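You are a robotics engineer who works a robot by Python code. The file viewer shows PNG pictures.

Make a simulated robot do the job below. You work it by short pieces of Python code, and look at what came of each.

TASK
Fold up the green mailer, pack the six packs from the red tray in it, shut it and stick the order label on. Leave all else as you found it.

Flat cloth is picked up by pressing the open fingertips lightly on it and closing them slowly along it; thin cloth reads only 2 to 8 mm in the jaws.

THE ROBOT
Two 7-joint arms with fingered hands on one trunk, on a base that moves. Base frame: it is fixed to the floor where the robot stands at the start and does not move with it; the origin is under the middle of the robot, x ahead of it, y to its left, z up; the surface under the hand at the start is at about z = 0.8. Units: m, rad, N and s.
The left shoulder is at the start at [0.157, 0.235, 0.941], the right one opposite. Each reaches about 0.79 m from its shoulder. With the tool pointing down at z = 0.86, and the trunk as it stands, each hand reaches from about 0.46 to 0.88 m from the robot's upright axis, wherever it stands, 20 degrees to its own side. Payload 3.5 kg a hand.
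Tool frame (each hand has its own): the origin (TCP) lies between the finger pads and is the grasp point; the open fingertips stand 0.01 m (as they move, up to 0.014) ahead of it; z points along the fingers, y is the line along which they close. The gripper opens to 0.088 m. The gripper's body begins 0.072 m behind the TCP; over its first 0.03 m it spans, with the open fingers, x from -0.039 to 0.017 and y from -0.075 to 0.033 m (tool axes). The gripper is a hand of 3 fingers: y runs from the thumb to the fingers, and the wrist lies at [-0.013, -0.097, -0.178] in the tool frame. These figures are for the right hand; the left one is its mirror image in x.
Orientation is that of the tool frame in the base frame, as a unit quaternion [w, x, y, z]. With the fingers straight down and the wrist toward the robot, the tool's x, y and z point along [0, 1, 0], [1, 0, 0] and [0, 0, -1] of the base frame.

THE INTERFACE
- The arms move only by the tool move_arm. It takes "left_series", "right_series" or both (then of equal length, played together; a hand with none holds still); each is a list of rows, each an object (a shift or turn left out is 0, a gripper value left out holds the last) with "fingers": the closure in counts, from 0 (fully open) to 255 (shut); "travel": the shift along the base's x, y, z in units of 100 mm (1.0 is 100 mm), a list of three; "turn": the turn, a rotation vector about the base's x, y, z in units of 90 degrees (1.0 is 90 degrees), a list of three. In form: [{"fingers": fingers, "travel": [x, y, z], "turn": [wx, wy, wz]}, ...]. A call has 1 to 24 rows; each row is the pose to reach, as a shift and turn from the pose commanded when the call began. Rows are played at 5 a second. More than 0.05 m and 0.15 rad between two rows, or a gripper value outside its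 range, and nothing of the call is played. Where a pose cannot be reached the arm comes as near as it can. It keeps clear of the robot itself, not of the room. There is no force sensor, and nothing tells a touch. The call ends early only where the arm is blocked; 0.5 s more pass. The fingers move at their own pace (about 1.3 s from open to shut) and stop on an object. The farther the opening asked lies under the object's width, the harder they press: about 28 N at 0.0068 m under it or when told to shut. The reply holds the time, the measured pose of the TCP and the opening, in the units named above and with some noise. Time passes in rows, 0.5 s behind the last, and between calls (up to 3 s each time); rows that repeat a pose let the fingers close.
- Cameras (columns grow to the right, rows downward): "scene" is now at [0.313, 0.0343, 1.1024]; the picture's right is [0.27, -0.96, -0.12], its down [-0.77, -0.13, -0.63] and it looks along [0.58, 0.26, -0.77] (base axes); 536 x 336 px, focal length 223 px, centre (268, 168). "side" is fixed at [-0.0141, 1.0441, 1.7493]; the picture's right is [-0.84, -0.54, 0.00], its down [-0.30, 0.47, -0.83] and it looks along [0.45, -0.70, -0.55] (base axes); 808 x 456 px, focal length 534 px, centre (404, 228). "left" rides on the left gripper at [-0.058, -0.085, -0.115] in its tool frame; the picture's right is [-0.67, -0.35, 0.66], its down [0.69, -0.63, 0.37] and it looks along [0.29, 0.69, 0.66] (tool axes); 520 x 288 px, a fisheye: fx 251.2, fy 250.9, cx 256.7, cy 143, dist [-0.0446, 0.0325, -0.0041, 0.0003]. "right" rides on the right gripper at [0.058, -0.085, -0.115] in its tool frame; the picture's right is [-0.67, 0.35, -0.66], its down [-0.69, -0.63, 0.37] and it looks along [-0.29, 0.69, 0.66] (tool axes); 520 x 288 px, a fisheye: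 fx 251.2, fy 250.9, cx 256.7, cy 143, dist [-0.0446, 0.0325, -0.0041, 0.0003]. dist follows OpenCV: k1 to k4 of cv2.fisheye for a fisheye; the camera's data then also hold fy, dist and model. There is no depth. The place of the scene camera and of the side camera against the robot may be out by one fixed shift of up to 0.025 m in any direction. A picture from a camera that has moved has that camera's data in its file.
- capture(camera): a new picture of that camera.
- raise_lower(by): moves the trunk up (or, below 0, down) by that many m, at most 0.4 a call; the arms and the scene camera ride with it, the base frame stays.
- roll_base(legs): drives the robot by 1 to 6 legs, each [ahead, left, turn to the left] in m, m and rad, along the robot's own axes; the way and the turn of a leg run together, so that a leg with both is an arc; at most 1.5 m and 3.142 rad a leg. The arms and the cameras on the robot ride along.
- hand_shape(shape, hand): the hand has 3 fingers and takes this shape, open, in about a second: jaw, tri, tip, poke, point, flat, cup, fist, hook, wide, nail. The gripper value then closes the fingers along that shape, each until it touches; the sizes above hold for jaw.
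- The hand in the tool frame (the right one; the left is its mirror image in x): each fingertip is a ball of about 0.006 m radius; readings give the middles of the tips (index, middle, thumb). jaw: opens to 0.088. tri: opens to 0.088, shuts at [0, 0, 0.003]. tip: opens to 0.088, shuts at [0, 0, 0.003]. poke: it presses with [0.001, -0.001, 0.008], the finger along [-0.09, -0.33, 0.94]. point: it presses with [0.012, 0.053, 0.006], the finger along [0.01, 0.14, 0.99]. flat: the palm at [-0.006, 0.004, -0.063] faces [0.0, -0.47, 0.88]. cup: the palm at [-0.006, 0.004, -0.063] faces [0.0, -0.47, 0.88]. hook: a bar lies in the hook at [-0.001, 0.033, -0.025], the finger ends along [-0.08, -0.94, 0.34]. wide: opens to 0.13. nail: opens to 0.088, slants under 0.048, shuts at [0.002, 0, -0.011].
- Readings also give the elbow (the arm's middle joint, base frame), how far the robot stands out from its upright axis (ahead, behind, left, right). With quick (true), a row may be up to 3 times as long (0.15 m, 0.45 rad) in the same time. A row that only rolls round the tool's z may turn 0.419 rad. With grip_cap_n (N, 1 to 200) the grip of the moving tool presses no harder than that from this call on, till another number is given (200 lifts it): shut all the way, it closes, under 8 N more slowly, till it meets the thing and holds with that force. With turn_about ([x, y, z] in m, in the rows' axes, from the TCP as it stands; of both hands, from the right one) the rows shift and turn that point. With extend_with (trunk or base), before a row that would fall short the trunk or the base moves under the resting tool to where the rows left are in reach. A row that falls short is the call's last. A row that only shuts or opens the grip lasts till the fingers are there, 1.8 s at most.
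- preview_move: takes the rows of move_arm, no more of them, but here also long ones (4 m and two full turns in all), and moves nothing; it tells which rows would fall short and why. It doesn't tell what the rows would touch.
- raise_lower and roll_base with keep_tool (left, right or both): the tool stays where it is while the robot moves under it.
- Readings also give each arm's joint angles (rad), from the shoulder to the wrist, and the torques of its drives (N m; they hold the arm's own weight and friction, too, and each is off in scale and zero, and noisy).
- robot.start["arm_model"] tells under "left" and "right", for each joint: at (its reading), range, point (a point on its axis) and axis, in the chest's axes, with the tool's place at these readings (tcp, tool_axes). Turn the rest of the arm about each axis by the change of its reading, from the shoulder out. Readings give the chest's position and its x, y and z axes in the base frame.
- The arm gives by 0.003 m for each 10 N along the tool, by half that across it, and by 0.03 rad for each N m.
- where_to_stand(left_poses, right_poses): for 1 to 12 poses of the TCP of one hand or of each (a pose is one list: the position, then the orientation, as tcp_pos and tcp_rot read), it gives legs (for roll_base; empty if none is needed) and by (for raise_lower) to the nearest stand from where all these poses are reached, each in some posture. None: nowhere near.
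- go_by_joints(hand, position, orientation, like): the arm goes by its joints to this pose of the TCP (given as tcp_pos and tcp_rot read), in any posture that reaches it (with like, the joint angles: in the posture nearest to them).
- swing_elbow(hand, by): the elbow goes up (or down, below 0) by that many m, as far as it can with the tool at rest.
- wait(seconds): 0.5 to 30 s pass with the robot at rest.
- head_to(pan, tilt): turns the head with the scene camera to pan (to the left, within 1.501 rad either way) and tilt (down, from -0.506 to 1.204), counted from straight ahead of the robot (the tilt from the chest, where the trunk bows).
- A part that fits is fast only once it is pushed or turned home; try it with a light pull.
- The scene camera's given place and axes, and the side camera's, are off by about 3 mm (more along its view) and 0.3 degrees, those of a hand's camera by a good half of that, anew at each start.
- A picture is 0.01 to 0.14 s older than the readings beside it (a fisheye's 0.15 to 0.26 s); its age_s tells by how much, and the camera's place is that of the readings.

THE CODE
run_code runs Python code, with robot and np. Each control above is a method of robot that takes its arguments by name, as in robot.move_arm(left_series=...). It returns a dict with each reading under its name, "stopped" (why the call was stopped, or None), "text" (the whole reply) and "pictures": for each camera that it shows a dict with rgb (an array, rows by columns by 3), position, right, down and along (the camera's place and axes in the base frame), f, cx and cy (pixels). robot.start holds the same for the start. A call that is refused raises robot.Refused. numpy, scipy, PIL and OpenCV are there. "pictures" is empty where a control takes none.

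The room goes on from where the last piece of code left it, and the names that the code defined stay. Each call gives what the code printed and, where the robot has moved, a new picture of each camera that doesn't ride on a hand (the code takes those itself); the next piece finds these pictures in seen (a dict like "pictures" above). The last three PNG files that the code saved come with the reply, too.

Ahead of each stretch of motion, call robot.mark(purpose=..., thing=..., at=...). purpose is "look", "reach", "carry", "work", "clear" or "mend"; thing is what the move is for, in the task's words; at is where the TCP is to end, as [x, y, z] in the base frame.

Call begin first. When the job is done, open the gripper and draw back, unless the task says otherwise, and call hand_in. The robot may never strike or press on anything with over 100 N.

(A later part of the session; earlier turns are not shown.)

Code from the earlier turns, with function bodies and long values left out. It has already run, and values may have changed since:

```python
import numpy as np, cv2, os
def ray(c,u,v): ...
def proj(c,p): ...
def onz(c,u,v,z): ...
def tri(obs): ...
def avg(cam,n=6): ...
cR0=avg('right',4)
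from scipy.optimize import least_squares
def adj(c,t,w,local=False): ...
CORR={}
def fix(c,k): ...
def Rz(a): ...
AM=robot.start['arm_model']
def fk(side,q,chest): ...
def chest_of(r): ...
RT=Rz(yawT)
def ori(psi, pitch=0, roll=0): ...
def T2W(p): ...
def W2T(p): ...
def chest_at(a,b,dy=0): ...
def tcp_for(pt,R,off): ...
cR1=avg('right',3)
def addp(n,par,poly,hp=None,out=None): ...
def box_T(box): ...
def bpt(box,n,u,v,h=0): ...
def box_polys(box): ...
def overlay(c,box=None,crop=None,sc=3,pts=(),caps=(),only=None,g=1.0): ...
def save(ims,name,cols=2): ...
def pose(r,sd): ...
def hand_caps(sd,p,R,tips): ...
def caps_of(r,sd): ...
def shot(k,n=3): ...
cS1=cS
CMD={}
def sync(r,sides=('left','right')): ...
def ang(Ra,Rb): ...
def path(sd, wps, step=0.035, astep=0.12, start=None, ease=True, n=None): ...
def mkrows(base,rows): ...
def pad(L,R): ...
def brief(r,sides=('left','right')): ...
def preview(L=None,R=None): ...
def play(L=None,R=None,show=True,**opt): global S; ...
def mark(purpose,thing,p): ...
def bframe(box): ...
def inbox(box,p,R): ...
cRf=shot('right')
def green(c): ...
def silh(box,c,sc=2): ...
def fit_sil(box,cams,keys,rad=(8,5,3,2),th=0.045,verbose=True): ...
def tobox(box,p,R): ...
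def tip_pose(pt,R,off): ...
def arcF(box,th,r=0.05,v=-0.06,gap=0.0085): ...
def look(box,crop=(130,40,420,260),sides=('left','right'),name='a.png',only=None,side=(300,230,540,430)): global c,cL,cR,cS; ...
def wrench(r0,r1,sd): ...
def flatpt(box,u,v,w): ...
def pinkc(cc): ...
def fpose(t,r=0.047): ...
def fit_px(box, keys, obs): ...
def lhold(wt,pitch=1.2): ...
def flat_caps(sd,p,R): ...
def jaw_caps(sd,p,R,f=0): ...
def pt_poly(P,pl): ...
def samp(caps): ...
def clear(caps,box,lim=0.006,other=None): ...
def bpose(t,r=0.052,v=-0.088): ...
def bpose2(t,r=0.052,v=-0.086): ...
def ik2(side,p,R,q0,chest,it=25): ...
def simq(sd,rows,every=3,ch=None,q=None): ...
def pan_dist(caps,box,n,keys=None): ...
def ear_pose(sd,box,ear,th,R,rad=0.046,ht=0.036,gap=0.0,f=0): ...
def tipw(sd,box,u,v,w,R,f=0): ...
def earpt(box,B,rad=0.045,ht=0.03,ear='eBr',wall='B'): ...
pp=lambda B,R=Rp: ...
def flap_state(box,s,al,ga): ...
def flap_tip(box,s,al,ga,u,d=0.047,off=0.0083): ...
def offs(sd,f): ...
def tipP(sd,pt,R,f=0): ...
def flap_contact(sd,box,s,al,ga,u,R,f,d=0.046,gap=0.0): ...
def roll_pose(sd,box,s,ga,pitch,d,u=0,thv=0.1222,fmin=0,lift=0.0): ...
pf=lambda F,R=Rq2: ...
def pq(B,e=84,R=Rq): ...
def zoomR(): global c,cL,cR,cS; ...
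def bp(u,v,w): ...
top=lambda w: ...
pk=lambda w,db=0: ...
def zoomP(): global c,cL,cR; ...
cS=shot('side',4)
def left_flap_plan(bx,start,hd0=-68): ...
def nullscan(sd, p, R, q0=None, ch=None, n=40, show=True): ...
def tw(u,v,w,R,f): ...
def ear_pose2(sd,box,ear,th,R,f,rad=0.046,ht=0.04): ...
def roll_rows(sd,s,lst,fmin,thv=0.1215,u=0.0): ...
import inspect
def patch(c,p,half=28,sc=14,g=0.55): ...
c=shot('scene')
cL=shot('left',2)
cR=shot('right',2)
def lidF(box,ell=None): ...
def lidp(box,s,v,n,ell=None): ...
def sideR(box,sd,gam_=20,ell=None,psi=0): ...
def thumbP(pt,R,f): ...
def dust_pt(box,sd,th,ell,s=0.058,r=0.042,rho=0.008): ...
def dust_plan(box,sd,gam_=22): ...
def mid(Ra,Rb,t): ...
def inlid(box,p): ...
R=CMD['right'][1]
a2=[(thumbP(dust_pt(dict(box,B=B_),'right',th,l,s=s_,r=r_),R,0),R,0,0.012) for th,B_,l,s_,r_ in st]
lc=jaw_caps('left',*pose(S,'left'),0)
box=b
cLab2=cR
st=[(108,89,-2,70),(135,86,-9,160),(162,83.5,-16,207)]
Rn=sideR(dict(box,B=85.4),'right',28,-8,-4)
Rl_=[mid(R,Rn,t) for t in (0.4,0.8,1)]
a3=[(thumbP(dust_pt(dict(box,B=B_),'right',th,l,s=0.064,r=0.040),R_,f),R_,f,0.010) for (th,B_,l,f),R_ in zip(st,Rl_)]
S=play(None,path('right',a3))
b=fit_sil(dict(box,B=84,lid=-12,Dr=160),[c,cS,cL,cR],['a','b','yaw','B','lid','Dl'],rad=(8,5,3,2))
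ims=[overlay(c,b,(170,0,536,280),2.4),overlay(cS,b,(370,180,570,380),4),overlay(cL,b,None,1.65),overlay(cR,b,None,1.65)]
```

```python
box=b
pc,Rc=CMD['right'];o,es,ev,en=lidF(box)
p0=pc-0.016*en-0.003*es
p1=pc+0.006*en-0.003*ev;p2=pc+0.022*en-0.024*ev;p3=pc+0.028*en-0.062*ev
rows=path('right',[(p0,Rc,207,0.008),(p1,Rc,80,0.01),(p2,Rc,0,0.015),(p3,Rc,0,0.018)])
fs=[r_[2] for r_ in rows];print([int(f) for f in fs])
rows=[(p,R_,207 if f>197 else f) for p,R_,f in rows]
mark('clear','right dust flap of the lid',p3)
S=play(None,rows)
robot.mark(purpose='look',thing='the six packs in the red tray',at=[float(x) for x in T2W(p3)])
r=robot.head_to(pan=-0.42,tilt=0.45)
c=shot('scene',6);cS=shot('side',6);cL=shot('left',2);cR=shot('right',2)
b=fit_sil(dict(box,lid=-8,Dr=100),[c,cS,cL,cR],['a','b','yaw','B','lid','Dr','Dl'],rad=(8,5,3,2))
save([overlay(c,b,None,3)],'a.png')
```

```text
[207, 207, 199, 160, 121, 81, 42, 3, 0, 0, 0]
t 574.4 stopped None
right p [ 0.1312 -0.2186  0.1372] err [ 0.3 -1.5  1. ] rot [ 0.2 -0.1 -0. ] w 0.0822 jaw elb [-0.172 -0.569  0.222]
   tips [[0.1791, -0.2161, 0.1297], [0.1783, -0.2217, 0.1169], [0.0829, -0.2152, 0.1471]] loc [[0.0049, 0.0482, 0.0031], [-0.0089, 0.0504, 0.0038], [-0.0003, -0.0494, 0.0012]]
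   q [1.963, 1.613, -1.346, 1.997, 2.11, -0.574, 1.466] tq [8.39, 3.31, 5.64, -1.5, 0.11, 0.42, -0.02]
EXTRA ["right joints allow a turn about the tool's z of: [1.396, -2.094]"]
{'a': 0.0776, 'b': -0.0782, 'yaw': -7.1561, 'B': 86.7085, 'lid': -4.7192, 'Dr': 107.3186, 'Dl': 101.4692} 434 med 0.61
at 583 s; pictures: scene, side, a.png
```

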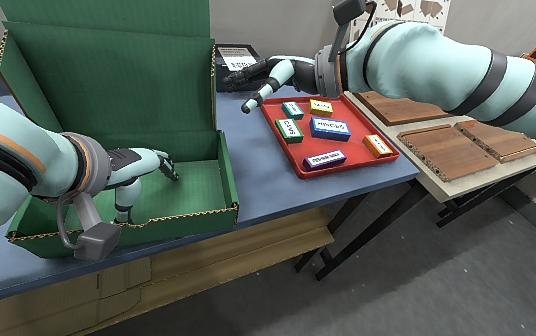

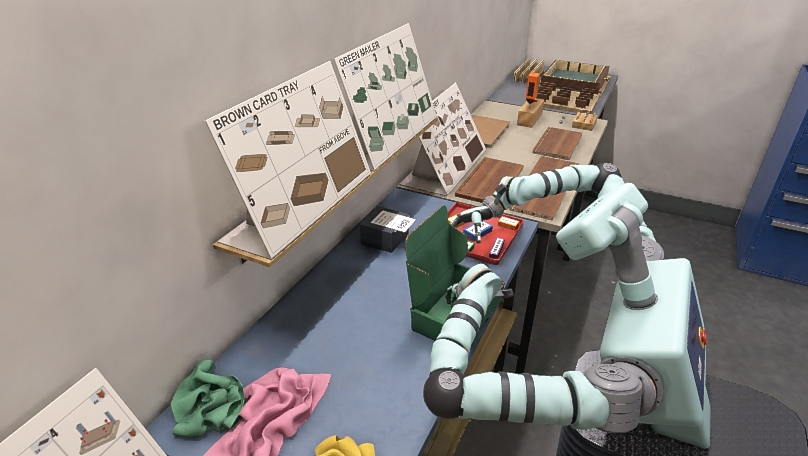

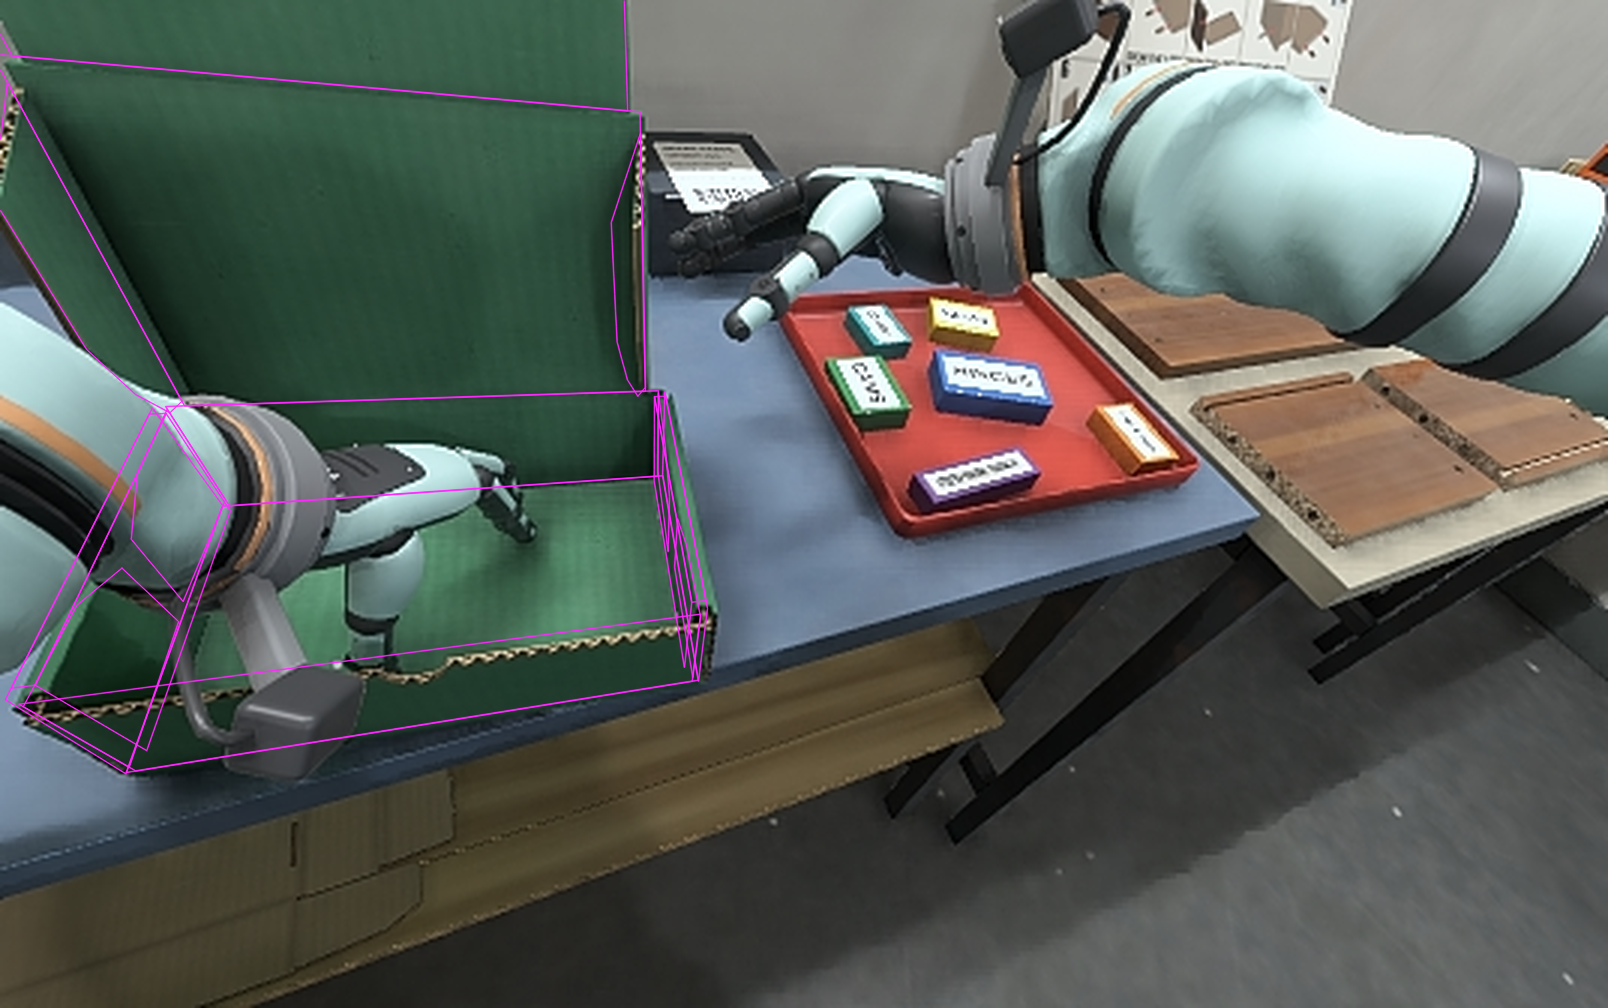

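```python
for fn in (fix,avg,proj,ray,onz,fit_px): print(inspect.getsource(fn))
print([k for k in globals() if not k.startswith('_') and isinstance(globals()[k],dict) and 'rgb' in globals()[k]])
print(W2T(c['position']))
```

```text
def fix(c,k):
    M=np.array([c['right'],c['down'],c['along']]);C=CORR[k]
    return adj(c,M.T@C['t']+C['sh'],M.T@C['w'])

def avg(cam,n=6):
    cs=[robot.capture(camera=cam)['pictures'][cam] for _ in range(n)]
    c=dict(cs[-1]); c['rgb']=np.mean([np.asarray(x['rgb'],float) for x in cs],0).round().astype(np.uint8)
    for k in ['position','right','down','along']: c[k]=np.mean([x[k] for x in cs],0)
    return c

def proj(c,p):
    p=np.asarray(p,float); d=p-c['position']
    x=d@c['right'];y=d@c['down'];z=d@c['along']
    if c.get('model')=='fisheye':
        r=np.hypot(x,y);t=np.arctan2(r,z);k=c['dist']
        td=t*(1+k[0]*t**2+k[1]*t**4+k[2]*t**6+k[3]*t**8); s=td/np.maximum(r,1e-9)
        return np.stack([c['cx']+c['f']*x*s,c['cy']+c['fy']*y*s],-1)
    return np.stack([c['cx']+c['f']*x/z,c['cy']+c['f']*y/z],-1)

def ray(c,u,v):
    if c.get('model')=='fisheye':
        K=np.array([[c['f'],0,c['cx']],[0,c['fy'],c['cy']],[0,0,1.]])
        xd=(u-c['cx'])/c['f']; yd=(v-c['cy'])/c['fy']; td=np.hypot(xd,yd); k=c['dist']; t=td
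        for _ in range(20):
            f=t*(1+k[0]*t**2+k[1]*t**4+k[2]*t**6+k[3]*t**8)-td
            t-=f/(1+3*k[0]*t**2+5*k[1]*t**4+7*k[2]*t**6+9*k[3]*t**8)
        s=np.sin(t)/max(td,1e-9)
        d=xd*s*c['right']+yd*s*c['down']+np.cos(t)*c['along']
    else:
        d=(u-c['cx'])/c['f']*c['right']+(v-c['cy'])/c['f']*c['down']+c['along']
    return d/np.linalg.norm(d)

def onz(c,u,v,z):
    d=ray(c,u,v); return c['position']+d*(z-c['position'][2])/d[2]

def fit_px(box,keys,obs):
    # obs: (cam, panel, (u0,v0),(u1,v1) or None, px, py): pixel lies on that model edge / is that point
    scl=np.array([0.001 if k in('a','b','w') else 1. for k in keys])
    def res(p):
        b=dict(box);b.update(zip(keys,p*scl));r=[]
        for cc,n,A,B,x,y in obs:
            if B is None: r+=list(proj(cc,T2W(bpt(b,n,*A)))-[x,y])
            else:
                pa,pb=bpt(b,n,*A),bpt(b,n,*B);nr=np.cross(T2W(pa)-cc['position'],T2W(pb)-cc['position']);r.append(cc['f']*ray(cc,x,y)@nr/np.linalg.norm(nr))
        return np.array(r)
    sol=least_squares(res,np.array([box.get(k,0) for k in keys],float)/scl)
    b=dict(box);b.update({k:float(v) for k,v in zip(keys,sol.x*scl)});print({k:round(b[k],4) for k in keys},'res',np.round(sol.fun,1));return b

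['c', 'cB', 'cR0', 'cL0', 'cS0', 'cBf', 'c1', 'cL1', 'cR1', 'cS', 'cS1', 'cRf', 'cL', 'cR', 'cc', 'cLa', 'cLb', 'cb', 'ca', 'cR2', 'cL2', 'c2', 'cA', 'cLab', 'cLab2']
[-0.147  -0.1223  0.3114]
at 583 s; pictures: none, as the robot has not moved
```

```python
cT=c;cST=cS
def gridim(c,crop,sc,g=1.0,step=10):
    im=overlay(c,None,crop,sc,g=g)
    for x in range((crop[0]//step+1)*step,crop[2],step):
        X=int((x-crop[0])*sc);cv2.line(im,(X,0),(X,8),(255,255,0),1);cv2.putText(im,str(x),(X-12,20),0,0.4,(255,255,0),1)
    for y in range((crop[1]//step+1)*step,crop[3],step):
        Y=int((y-crop[1])*sc);cv2.line(im,(0,Y),(8,Y),(255,255,0),1);cv2.putText(im,str(y),(10,Y+4),0,0.4,(255,255,0),1)
    return im
save([gridim(cT,(255,88,405,185),12)],'a.png')
print(CORR)
for k in ['cB','cS0','cBf','c1','cS1','cRf','cR0','cR1','cR2','c2','cA','cb','ca']:
    cc=globals()[k];print(k,cc['rgb'].shape,np.round(W2T(cc['position']),3),np.round(proj(cc,T2W(np.array([0.16,-0.445,0.03])))))
```

```text
{'scene': {'t': array([-0.0004, -0.    , -0.0002]), 'w': array([ 0.0015,  0.0023, -0.0019]), 'sh': array([0.014 , 0.0049, 0.0061])}, 'side': {'t': array([-0.0006, -0.0003,  0.0004]), 'w': array([ 0.0029, -0.0004, -0.0013]), 'sh': array([0.014 , 0.0049, 0.0061])}, 'left': {'t': array([-0.0005, -0.0001,  0.0012]), 'w': array([ 0.0004, -0.0015,  0.0004]), 'sh': array([0., 0., 0.])}, 'right': {'t': array([ 0.0003,  0.0011, -0.001 ]), 'w': array([ 0.0005, -0.0007, -0.0014]), 'sh': array([0., 0., 0.])}}
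cB (288, 520, 3) [-0.083  0.118  0.223] [229.  40.]
cS0 (456, 808, 3) [-0.269  0.911  0.949] [472. 223.]
cBf (336, 536, 3) [-0.023 -0.171  0.409] [477. 553.]
c1 (336, 536, 3) [-0.181 -0.055  0.308] [560. 148.]
cS1 (456, 808, 3) [-0.254  0.914  0.955] [477. 227.]
cRf (288, 520, 3) [ 0.025 -0.352  0.269] [164. 416.]
cR0 (288, 520, 3) [ 0.075 -0.245  0.344] [228. 262.]
cR1 (288, 520, 3) [-0.042 -0.144  0.344] [292. 246.]
cR2 (288, 520, 3) [-0.018 -0.165  0.138] [239. 692.]
c2 (336, 536, 3) [-0.139 -0.052  0.321] [572. 176.]
cA (288, 520, 3) [-0.095  0.008  0.191] [187.  84.]
cb (336, 536, 3) [-0.216 -0.051  0.313] [545. 137.]
ca (336, 536, 3) [-0.218 -0.051  0.314] [544. 137.]
at 583 s; pictures: a.png
```

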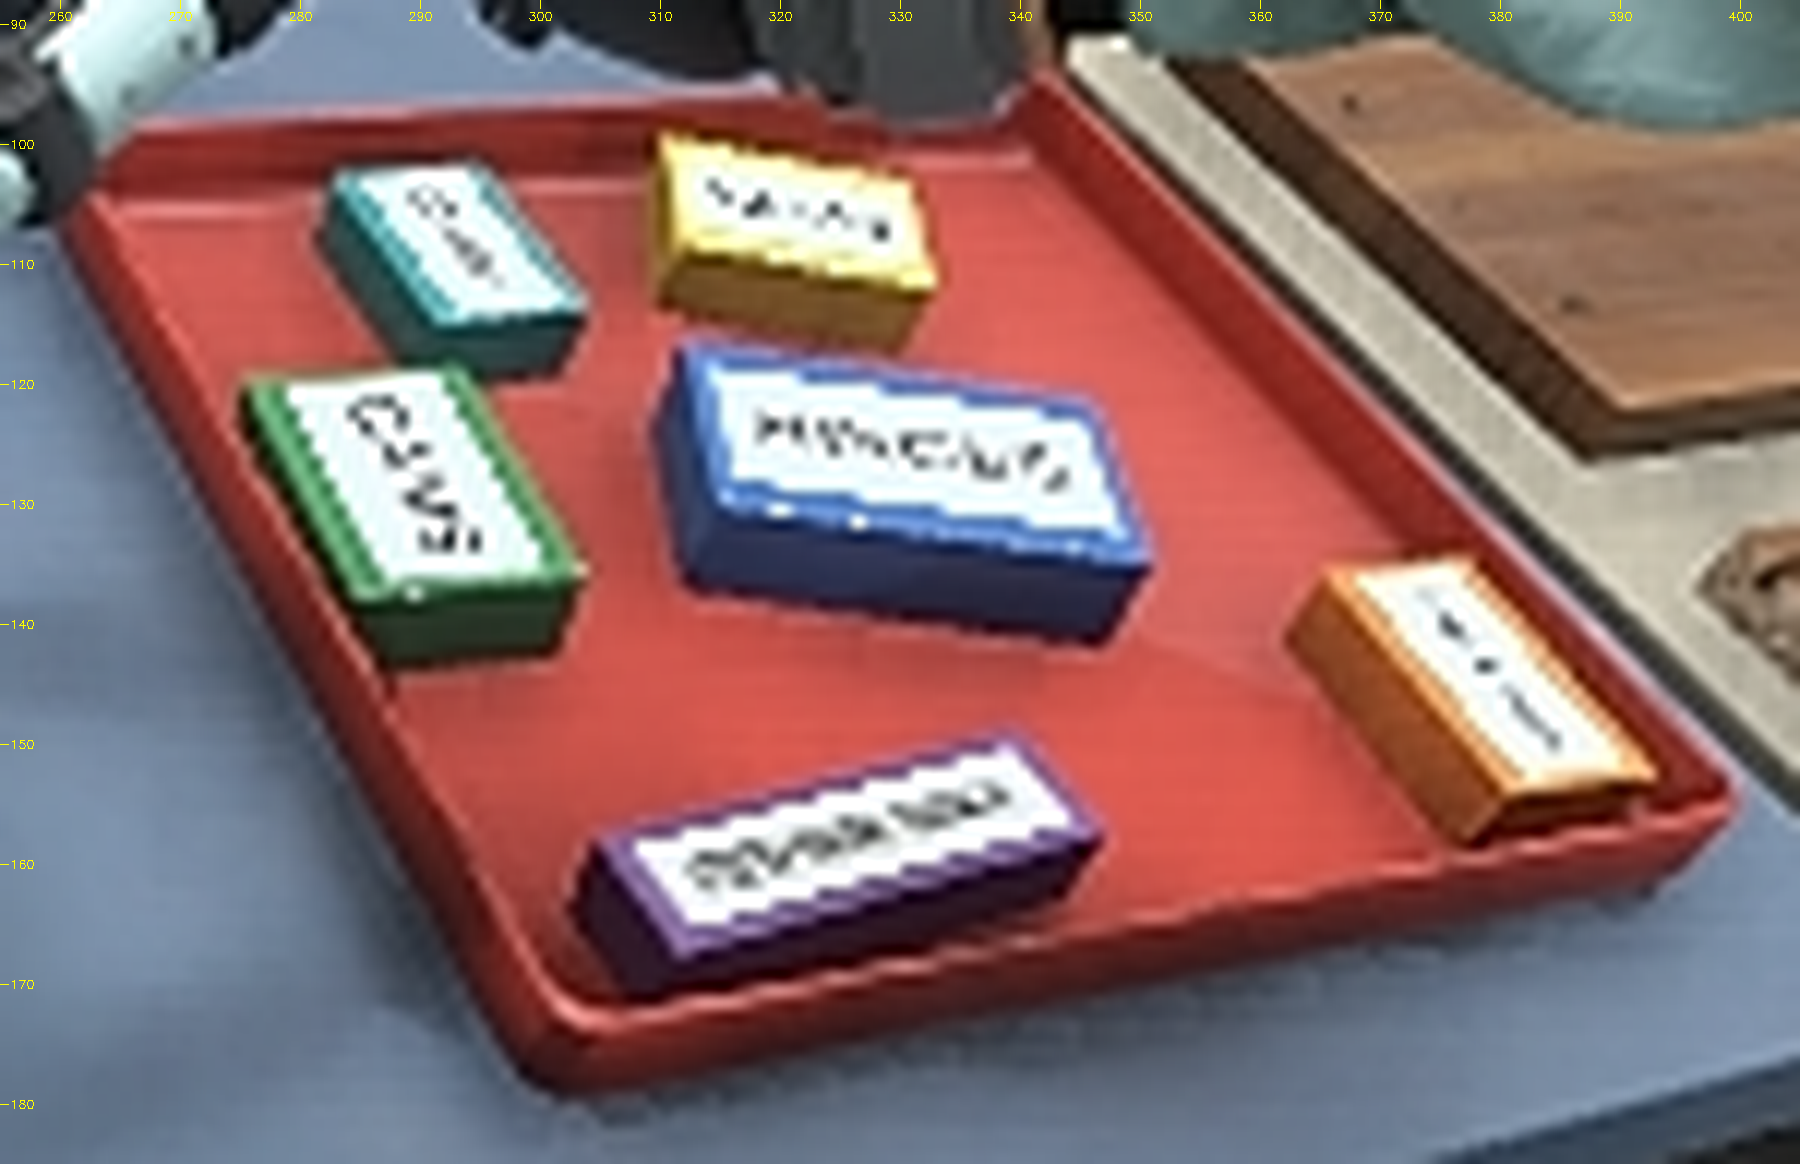

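```python
cS1f=cS1
ims=[gridim(cS1,(440,198,530,264),11),overlay(cR0,None,None,1.9),overlay(cR1,None,None,1.9),overlay(cRf,None,None,1.9)]
save(ims,'a.png')
```

```text
at 583 s; pictures: a.png
```

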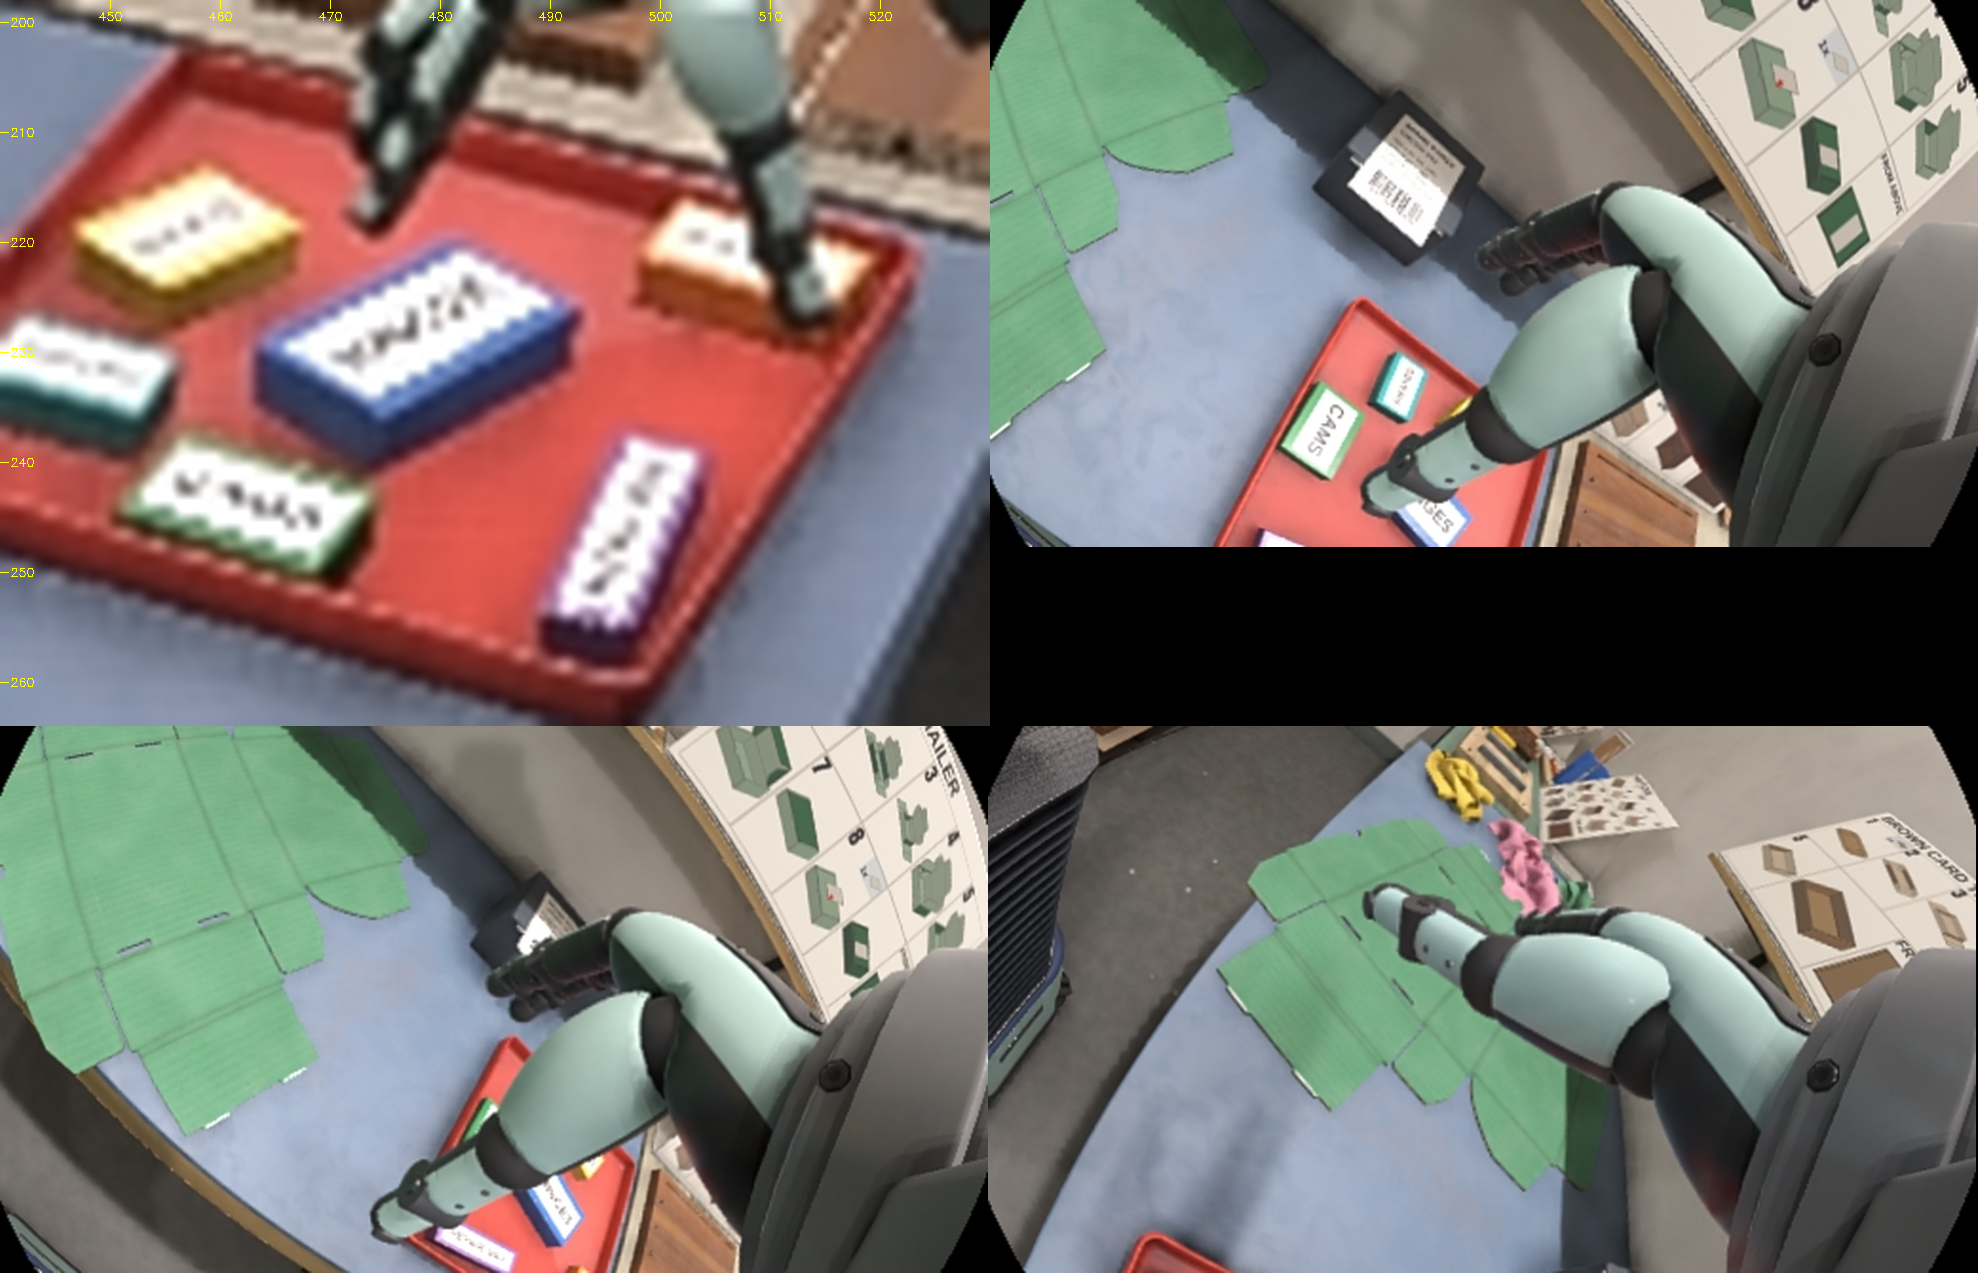

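```python
box=dict(box,a=0.0763,b=-0.0784,yaw=-7.0,B=86,lid=-4.5,Dr=103,Dl=99)
CN={'FL':(1,1),'FR':(1,-1),'NR':(-1,-1),'NL':(-1,1)}
def pk_corner(p,k,top,w0):
    sx,sy=CN[k];v=Rz(np.radians(p[2]))@np.array([sx*p[3]/2,sy*p[4]/2,0]);return np.array([p[0]+v[0],p[1]+v[1],w0+(p[5] if top else 0)])
sc_={'green':[('FL',1,242,380),('FR',1,465,366),('NR',1,586,578),('NL',1,355,608),('NL',0,378,668),('NR',0,555,655)],
'teal':[('FL',1,337,168),('FR',1,480,162),('NR',1,590,312),('NL',1,437,325),('NR',0,560,372),('FL',0,318,232)],
'yellow':[('FL',1,662,132),('FR',1,910,176),('NR',1,940,290),('NL',1,672,250),('NL',0,655,305),('NR',0,900,352)],
'blue':[('FL',1,678,340),('FR',1,1095,402),('NR',1,1153,568),('NL',1,715,508),('NL',0,685,585),('NR',0,1105,648),('FL',0,652,420)],
'purple':[('FL',1,600,838),('FR',1,1022,735),('NR',1,1105,832),('NL',1,680,962),('FL',0,568,905)],
'orange':[('FL',1,1325,568),('FR',1,1470,553),('NR',1,1660,778),('NL',1,1510,795),('FL',0,1283,637),('NL',0,1465,850)]}
sd_={'yellow':[('FL',1,75,225),('FR',1,212,165),('NR',1,303,228),('NL',1,160,290),('NL',0,162,328)],
'blue':[('FL',1,255,342),('FR',1,462,240),('NR',1,582,312),('NL',1,372,415),('NL',0,372,462),('FL',0,255,392)],
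'green':[('FL',1,115,515),('FR',1,178,437),('NR',1,380,490),('NL',1,320,580)],
'purple':[('FL',1,540,608),('FR',1,622,432),('NR',1,705,448),('NL',1,630,630)],
'orange':[('FL',1,640,255),('FR',1,682,197),('NR',1,880,245)],'teal':[('FR',1,25,312),('NR',1,178,348),('NL',1,130,418)]}
r0_={'green':[('FL',1,1320,382),('FR',1,1363,415),('NR',1,1327,479),('NL',1,1282,447)],'teal':[('FL',1,1398,352),('FR',1,1427,369),('NR',1,1408,420)]}
names=list(sc_);init={'green':[.172,-.35,0,.062,.045,.018],'teal':[.238,-.385,5,.052,.033,.02],'yellow':[.238,-.47,-25,.04,.055,.018],'blue':[.16,-.445,-25,.05,.09,.025],'purple':[.072,-.38,0,.025,.08,.018],'orange':[.083,-.53,0,.06,.035,.02]}
sS=fix(cS1,'side') if not cS1.get('fixed') else cS1
print(W2T(cS1['position']),W2T(cST['position']))
cS1u=dict(cST,rgb=cS1['rgb'])
bo=[(bpt(box,'F',-0.135,-0.11),706/3,624/3),(bpt(box,'F',-0.135,0.11),24/3,720/3),(bpt(box,'lid',0.27,-0.103),641/3,116/3),(bpt(box,'lid',0.27,0.103),8/3,64/3)]
def resf(x):
    cc=adj(cT,x[:3]*1e-3,x[3:6]*1e-3);w0=x[6]*1e-3;r=[]
    for i,n in enumerate(names):
        p=x[7+6*i:13+6*i]*[1e-3,1e-3,1,1e-3,1e-3,1e-3]
        for k,t,u,v in sc_[n]: r+=list(proj(cc,T2W(pk_corner(p,k,t,w0)))-[255+u/12,88+v/12])
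        for k,t,u,v in sd_[n]: r+=list(proj(cS1u,T2W(pk_corner(p,k,t,w0)))-[440+u/11,198+v/11])
        for k,t,u,v in r0_.get(n,[]): r+=list(0.7*(proj(fix(cR0,'right'),T2W(pk_corner(p,k,t,w0)))-[(u-990)/1.9,v/1.9]))
    for P,u,v in bo: r+=list(0.5*(proj(cc,T2W(P))-[u,v]))
    r+=list(x[:3]/8)+list(x[3:6]/10)+[(x[6]-3)/1.5]
    return np.array(r)
x0=np.r_[np.zeros(6),3,np.concatenate([np.array(init[n])*[1e3,1e3,1,1e3,1e3,1e3] for n in names])]
sol=least_squares(resf,x0,loss='soft_l1',f_scale=0.6);x=sol.x
print(np.round(x[:7],1),np.round(np.median(np.abs(sol.fun)),2),np.round(sol.fun[-15:-7],1))
PK={n:x[7+6*i:13+6*i]*[1e-3,1e-3,1,1e-3,1e-3,1e-3] for i,n in enumerate(names)};W0=x[6]*1e-3
for n in names: print(n,np.round(PK[n],4))
dT,dW=x[:3]*1e-3,x[3:6]*1e-3
```

```text
[-0.2539  0.9141  0.9554] [-0.2539  0.9141  0.9554]
[3.5 0.2 1.2 7.1 3.  0.8 4.9] 0.24 [ 0.4 -0.4  0.6 -0.4  0.5 -0.2 -1.8 -0.1]
green [ 0.1708 -0.3529 -3.5605  0.0594  0.0426  0.0168]
teal [ 0.2405 -0.3977 -0.6986  0.0494  0.0329  0.0154]
yellow [  0.2395  -0.4789 -26.2035   0.0415   0.0551   0.0157]
blue [  0.1587  -0.4546 -23.42     0.0491   0.0841   0.019 ]
purple [ 0.0757 -0.3917  4.2424  0.0246  0.09    0.014 ]
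orange [ 0.0839 -0.5393 -4.3322  0.0596  0.0355  0.0161]
at 583 s; pictures: none, as the robot has not moved
```

```python
cTc=adj(cT,dT,dW)
S12=lambda u,v:(255+u/12,88+v/12);S11=lambda u,v:(440+u/11,198+v/11)
for nm,(p1,p2) in {'NL':((575,1022),(628,690)),'NR':((1735,790),(915,245)),'FR':((1045,68),(190,45))}.items():
    P,e=tri([(cTc,*S12(*p1)),(cS1u,*S11(*p2))]);print(nm,np.round(W2T(P),4),np.round(e,4))
for h in (0.02,):
  for nm,p in {'front rim':(1100,930),'front rim2':(1500,840),'right rim':(1400,450),'right rim2':(1650,710),'left rim':(300,560),'left rim2':(470,870),'back rim':(500,105)}.items(): print(nm,np.round(W2T(onz(cTc,*S12(*p),0.8+h)),4))
for nm,p in {'floor right':(1200,330),'floor right2':(1410,545),'floor back':(250,212),'floor back2':(600,185)}.items(): print(nm,np.round(W2T(onz(cTc,*S12(*p),0.8+W0)),4))
def pk_edges(p,w0=None):
    w0=W0 if w0 is None else w0;K=['FL','FR','NR','NL'];E=[]
    for i in range(4):
        E+=[(pk_corner(p,K[i],1,w0),pk_corner(p,K[(i+1)%4],1,w0)),(pk_corner(p,K[i],1,w0),pk_corner(p,K[i],0,w0))]
    return E
def draw(im,c,E,crop,sc,col=(255,0,255)):
    for a,b_ in E:
        q=np.linspace(a,b_,6)
        if ((T2W(q)-c['position'])@c['along']).min()<0.005: continue
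        X=(proj(c,T2W(q))-np.array(crop[:2]))*sc-0.5;cv2.polylines(im,[np.round(X*8).astype(np.int32)],False,col,1,cv2.LINE_AA,3)
    return im
E=sum([pk_edges(PK[n]) for n in names],[])
im1=draw(overlay(cTc,None,(255,88,405,185),7),cTc,E,(255,88),7)
im2=draw(overlay(cST,None,(440,198,530,264),9),cST,E,(440,198),9)
im3=draw(overlay(cLab2,None,(380,70,520,190),6),cLab2,E,(380,70),6)
im4=overlay(cTc,box,(0,0,260,270),2.7)
save([im1,im2,im3,im4],'a.png')
```

```text
NL [ 0.0541 -0.3269  0.0149] [0.0008 0.0008]
NR [ 0.0417 -0.5562  0.0269] [0.0006 0.0006]
FR [ 0.2729 -0.5648  0.028 ] [0.0005 0.0005]
front rim [ 0.0471 -0.421   0.02  ]
front rim2 [ 0.0472 -0.5098  0.02  ]
right rim [ 0.1443 -0.5689  0.02  ]
right rim2 [ 0.068  -0.5667  0.02  ]
left rim [ 0.1571 -0.3252  0.02  ]
left rim2 [ 0.0837 -0.3221  0.02  ]
back rim [ 0.2852 -0.4304  0.02  ]
floor right [ 0.2045 -0.5714  0.0049]
floor right2 [ 0.132  -0.5716  0.0049]
floor back [ 0.2762 -0.3705  0.0049]
floor back2 [ 0.275  -0.455   0.0049]
at 583 s; pictures: a.png
```

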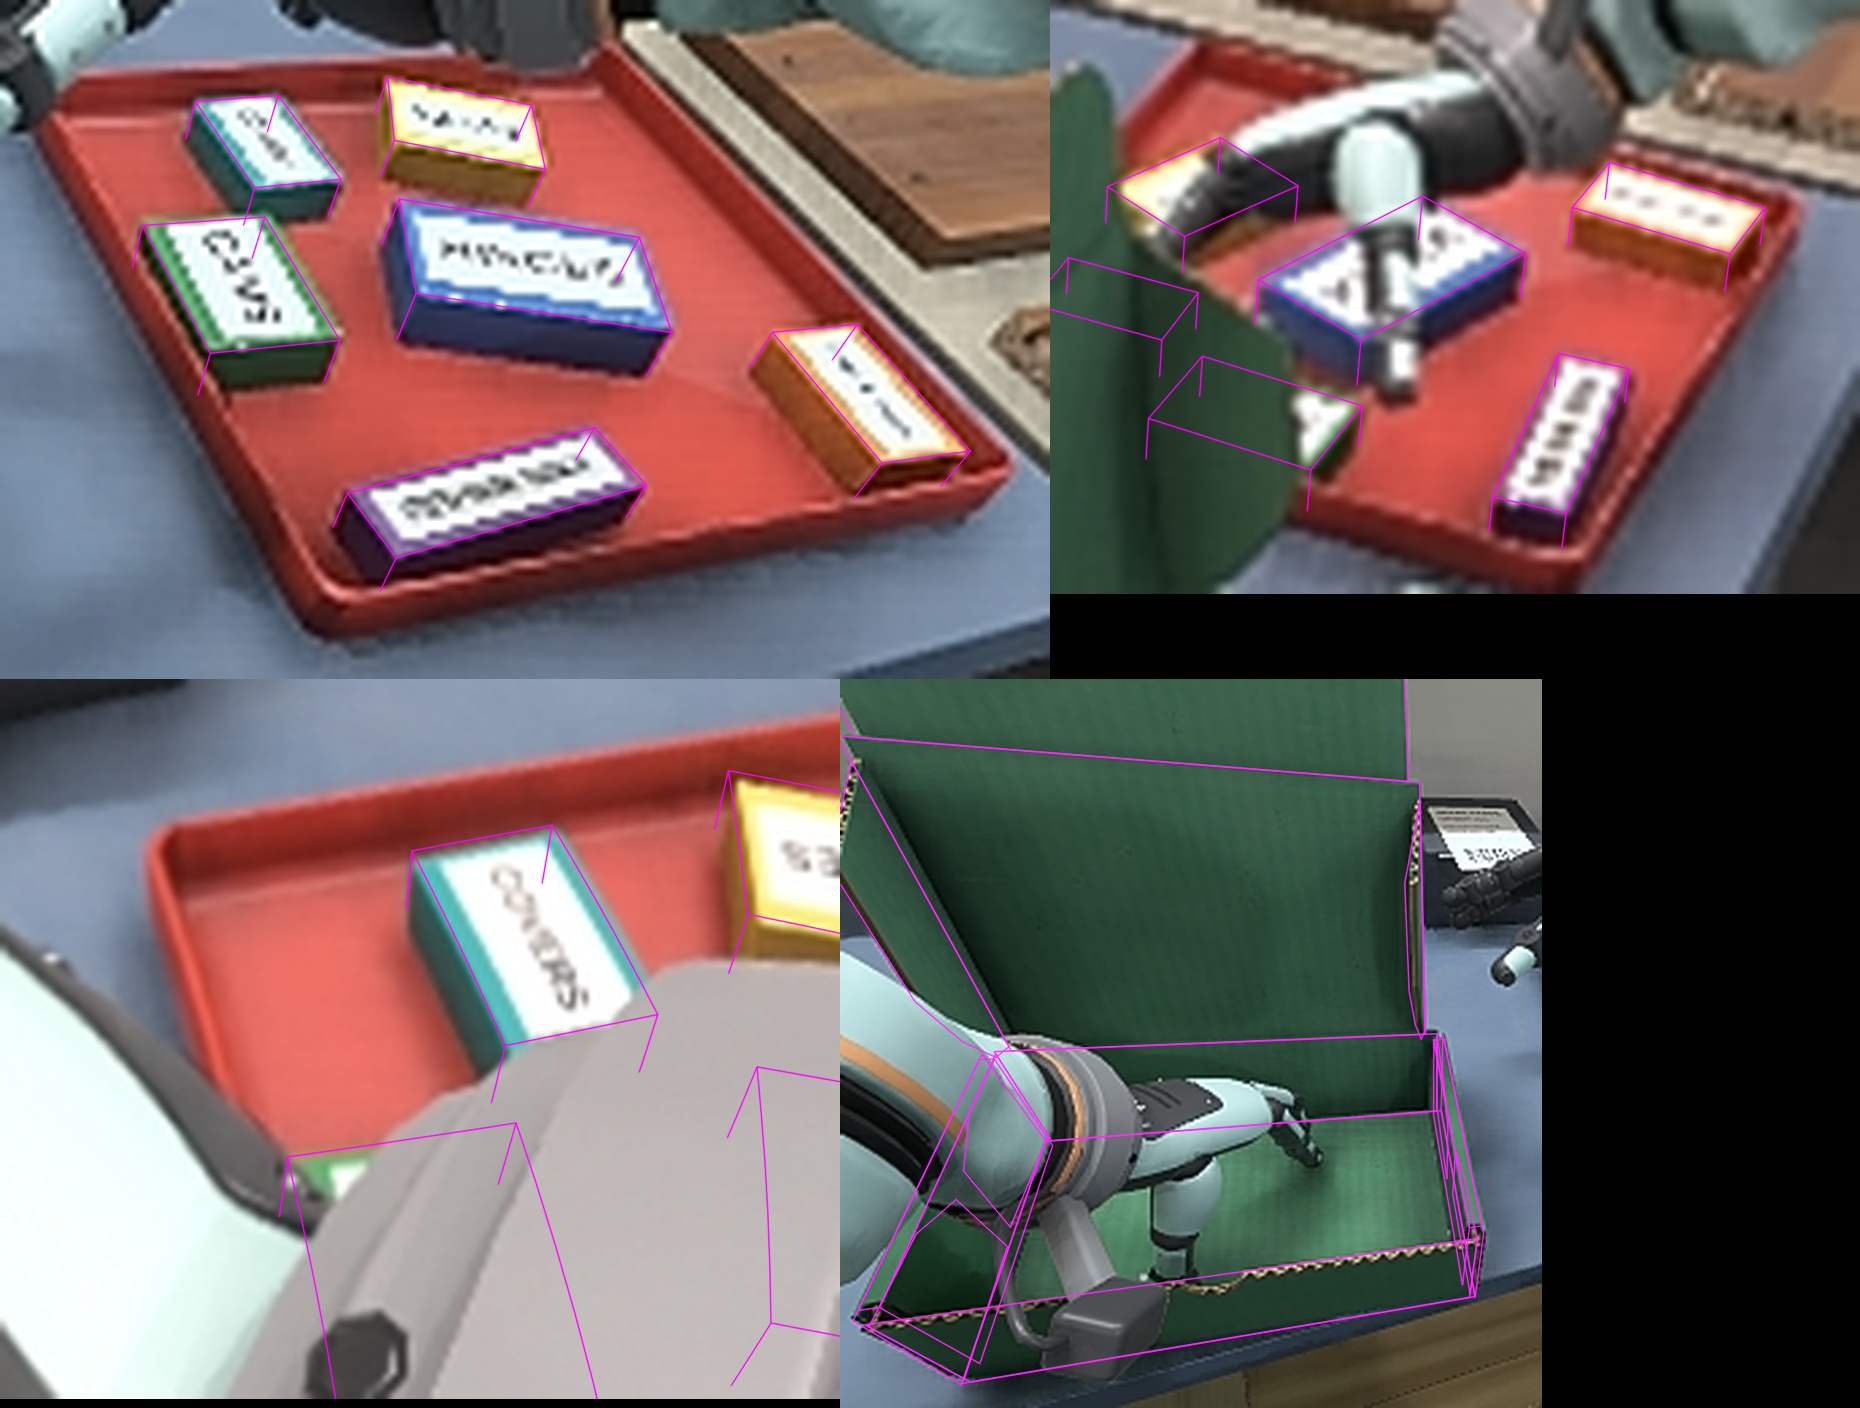

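```python
_M=np.array([cT['right'],cT['down'],cT['along']]);SC_FIX=(dT.copy(),dW.copy())
def shotS(n=3): return adj(shot('scene',n),*SC_FIX)
def f_of(op): return float(np.clip(255*(1-op/0.088),0,255))
# name: (pinch heading in T, pinched width, place u, v, support height, pitch at placing)
PLAN={'purple':(PK['purple'][2],0.025,0.033,0.030,0.003,14),'blue':(PK['blue'][2],0.049,-0.016,0.034,0.003,0),
'orange':(PK['orange'][2]+90,0.0355,-0.004,-0.047,0.003,0),'green':(PK['green'][2],0.06,-0.012,0.056,0.023,0),
'yellow':(PK['yellow'][2],0.0415,-0.014,0.003,0.023,0),'teal':(PK['teal'][2]+90,0.033,-0.004,-0.054,0.0195,0)}
GH={n:min(0.012,PK[n][5]-0.003) for n in PK}   # TCP above pack bottom
q=np.array(S['right_joint angles']);ch=chest_of(S)
def ikpath(sd,rows,q):
    mm=9;jj=0;el=9;emax=0;rg=np.array(AM[sd]['range'])
    for p,R,f in rows:
        q,e=ik2(sd,T2W(p),RT@R,q,ch);m=np.minimum(q-rg[:,0],rg[:,1]-q)
        if m.min()<mm: mm=m.min();jj=m.argmin()+1
        el=min(el,W2T(fk(sd,q,ch)[2][3])[2]);emax=max(emax,e)
    return q,'margin %.2f j%d elbow %.3f err %.4f q %s'%(mm,jj,el,emax,np.round(q,2))
cur=(CMD['right'][0],CMD['right'][1],0)
for n,(hd,wd,u,v,h,pt) in PLAN.items():
    Rg=ori(hd);pg=np.array([PK[n][0],PK[n][1],W0+GH[n]]);Rp=ori(box['yaw'],pt);pp=bp(u,v,h+GH[n]+0.001)
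    r1=path('right',[(pg+[0,0,0.07],Rg,0),(pg,Rg,0)],start=cur);q,t1=ikpath('right',r1,q)
    r2=path('right',[(pg+[0,0,0.06],Rg,0),(bp(-0.045,-0.13,0.105),ori(10),0),(bp(u-0.01,v,0.095),Rp,0),(pp,Rp,0)],start=r1[-1]);q,t2=ikpath('right',r2,q)
    print(n,'\n  pick',t1,'\n  place',t2,'\n   ',clear(jaw_caps('right',pp,Rp,f_of(wd+0.008)),box,0.012))
    cur=(bp(-0.045,-0.13,0.105),ori(10),0);q,_=ikpath('right',path('right',[cur],start=r2[-1]),q)
```

```text
purple 
  pick margin 0.29 j4 elbow 0.223 err 0.0000 q [ 1.89  1.84 -1.4   2.22  1.63 -1.16  1.22] 
  place margin 0.15 j4 elbow 0.227 err 0.0001 q [ 2.27  0.64 -1.61  1.89  1.56 -1.88  2.54] 
    i1-B:7 i1-lid:10 i2-floor:11 i2-B:7 i2-lid:10 m1-B:4 m1-lid:7 m2-floor:10 m2-B:4 m2-lid:7 m2-table:11 th2-floor:0 th2-table:2
blue 
  pick margin 0.18 j4 elbow 0.216 err 0.0000 q [ 1.93  1.64 -1.45  1.86  1.6  -1.4   1.6 ] 
  place margin 0.16 j4 elbow 0.220 err 0.0001 q [ 2.34  0.65 -1.58  1.89  1.83 -1.79  2.47] 
    i2-floor:6 i2-table:7 m2-floor:5 m2-table:7 th1-F:5 th2-floor:7 th2-F:7 th2-table:8
orange 
  pick margin 0.02 j5 elbow 0.099 err 0.0686 q [ 1.06  1.36 -0.1   1.16  2.82 -2.42 -0.44] 
  place margin 0.02 j5 elbow 0.109 err 0.0468 q [ 1.98  0.87 -1.23  2.1   1.82 -2.13  2.48] 
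    i2-floor:6 i2-table:7 m2-floor:5 m2-table:6 th2-floor:7 th2-table:8
green 
  pick margin 0.22 j4 elbow 0.135 err 0.0002 q [ 1.46  1.34 -0.75  1.87  1.59 -1.65  1.42] 
  place margin 0.18 j4 elbow 0.142 err 0.0001 q [ 2.15  0.56 -1.29  1.79  1.88 -2.14  2.52] 
    th1-F:12 th2-F:11
yellow 
  pick margin 0.21 j4 elbow 0.137 err 0.0000 q [ 1.52  1.3  -0.79  1.42  1.5  -1.64  1.4 ] 
  place margin 0.17 j4 elbow 0.143 err 0.0001 q [ 2.1   0.72 -1.26  1.98  1.9  -2.17  2.54] 
    th1-F:11 th2-F:12
teal 
  pick margin 0.02 j4 elbow 0.129 err 0.0353 q [ 1.97  0.76  0.61  0.05  1.07 -2.23 -0.98] 
  place margin 0.02 j4 elbow 0.033 err 0.0397 q [ 1.81  0.81 -0.97  2.11  1.96 -2.47  2.58]
at 583 s; pictures: none, as the robot has not moved
```

```python
PLAN['orange']=(PK['orange'][2]-90,)+PLAN['orange'][1:];PLAN['teal']=(PK['teal'][2]-90,)+PLAN['teal'][1:]
q=np.array(S['right_joint angles']);cur=(CMD['right'][0],CMD['right'][1],0)
for n,(hd,wd,u,v,h,pt) in PLAN.items():
    Rg=ori(hd);pg=np.array([PK[n][0],PK[n][1],W0+GH[n]]);Rp=ori(box['yaw'],pt);pp=bp(u,v,h+GH[n]+0.001)
    r1=path('right',[(pg+[0,0,0.07],Rg,0),(pg,Rg,0)],start=cur);q,t1=ikpath('right',r1,q)
    r2=path('right',[(pg+[0,0,0.06],Rg,0),(bp(-0.045,-0.13,0.105),ori(5),0),(bp(u-0.01,v,0.095),Rp,0),(pp,Rp,0)],start=r1[-1]);q,t2=ikpath('right',r2,q)
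    print(n,'\n  pick',t1,'\n  place',t2)
    cur=(bp(-0.045,-0.13,0.105),ori(5),0);q,_=ikpath('right',path('right',[cur],start=r2[-1]),q)
```

```text
purple 
  pick margin 0.29 j4 elbow 0.223 err 0.0000 q [ 1.89  1.84 -1.4   2.22  1.63 -1.16  1.22] 
  place margin 0.15 j4 elbow 0.227 err 0.0000 q [ 2.26  0.64 -1.59  1.89  1.56 -1.9   2.54]
blue 
  pick margin 0.19 j4 elbow 0.215 err 0.0002 q [ 1.91  1.64 -1.43  1.86  1.6  -1.41  1.6 ] 
  place margin 0.16 j4 elbow 0.219 err 0.0001 q [ 2.31  0.65 -1.55  1.89  1.83 -1.83  2.48]
orange 
  pick margin 0.02 j7 elbow 0.244 err 0.0002 q [ 2.28  1.61 -1.9   1.77  2.11 -2.18  2.96] 
  place margin 0.02 j7 elbow 0.249 err 0.0002 q [ 2.28  0.92 -1.57  2.11  1.76 -1.77  2.4 ]
green 
  pick margin 0.21 j4 elbow 0.211 err 0.0002 q [ 1.94  1.48 -1.41  1.89  1.6  -1.32  1.42] 
  place margin 0.17 j4 elbow 0.216 err 0.0000 q [ 2.38  0.59 -1.57  1.79  1.88 -1.79  2.42]
yellow 
  pick margin 0.20 j4 elbow 0.204 err 0.0002 q [ 1.93  1.42 -1.46  1.43  1.62 -1.34  1.4 ] 
  place margin 0.16 j4 elbow 0.209 err 0.0001 q [ 2.35  0.76 -1.56  1.98  1.86 -1.81  2.44]
teal 
  pick margin 0.20 j4 elbow 0.227 err 0.0000 q [ 2.2   0.89 -1.85  0.99  2.21 -2.13  2.79] 
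  place margin 0.17 j4 elbow 0.234 err 0.0001 q [ 2.3   0.95 -1.55  2.12  1.81 -1.79  2.38]
at 583 s; pictures: none, as the robot has not moved
```

```python
n='purple';hd,wd,u,v,h,pt=PLAN[n];Rg=ori(hd);pg=np.array([PK[n][0],PK[n][1],W0+GH[n]])
f0=f_of(wd+0.010);ph_=pg+Rg[:,1]*0.004+[0,0,0.03]
pc,Rc=CMD['right']
RR=path('right',[(np.array([0.11,-0.29,0.125]),mid(Rc,Rg,0.45),40),(ph_+[0,0.01,0.03],mid(Rc,Rg,0.92),130),(ph_,Rg,f0)])
pl,Rl=CMD['left'];Rw=ori(-50)
LL=path('left',[(bp(-0.008,0,0.06),Rl,0),(bp(-0.02,0.02,0.105),Rl,0),(bp(-0.047,0.11,0.115),Rl,0),(np.array([0.07,0.15,0.11]),Rw,0)],n=len(RR))
print(len(RR),len(LL))
for i,(l_,r_) in enumerate(zip(LL,RR)):
    cl,cr=jaw_caps('left',*l_),jaw_caps('right',*r_)
    s1,s2=clear(cl,box,0.007,cr),clear(cr,box,0.009)
    if s1 or s2: print(i,'L',s1,'| R',s2)
mark('reach','purple pack',pg)
S=play(LL,RR)
c=shotS();cR=shot('right',3);cS=shot('side')
E=sum([pk_edges(PK[k]) for k in names],[])
save([draw(overlay(cR,None,(60,60,380,288),4),cR,E,(60,60),4),draw(overlay(c,box,(0,0,420,280),1.7),c,E,(0,0),1.7)],'a.png')
```

```text
11 11
0 L i2-floor:6 m2-floor:5 m2-table:7 th2-floor:7 | R 
t 586.4 stopped None
left p [0.0705 0.1488 0.1102] err [ 0.5 -1.2  0.2] rot [ 0.1  0.  -0.1] w 0.0867 jaw elb [-0.184  0.425  0.207]
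   tips [[0.0977, 0.1082, 0.1066], [0.1091, 0.1158, 0.1076], [0.0385, 0.1873, 0.1096]] loc [[-0.0051, 0.0486, 0.0035], [0.0084, 0.0501, 0.0025], [0.0002, -0.05, 0.0007]]
   q [1.63, 1.628, -0.737, 2.004, 2.307, -1.421, 0.403] tq [8.48, 4.33, 5.02, -1.45, -0.01, 0.28, 0.07]
right p [ 0.0818 -0.3929  0.0461] err [ 2.1 -1.5  0.2] rot [ 0.   0.2 -0.3] w 0.0376 jaw elb [-0.24  -0.594  0.232]
   tips [[0.1104, -0.3856, 0.0425], [0.1057, -0.3998, 0.0421], [0.0589, -0.394, 0.044]] loc [[0.0053, 0.0291, 0.0035], [-0.0085, 0.0234, 0.0039], [0.0005, -0.0229, 0.0022]]
   q [1.943, 1.859, -1.346, 2.199, 1.749, -1.244, 1.192] tq [6.18, 2.03, 5.16, -1.81, -0.1, 0.02, 0.03]
EXTRA ["left joints allow a turn about the tool's z of: [0.873, -2.269]", "right joints allow a turn about the tool's z of: [1.222, -1.396]"]
at 586 s; pictures: scene, side, a.png
```

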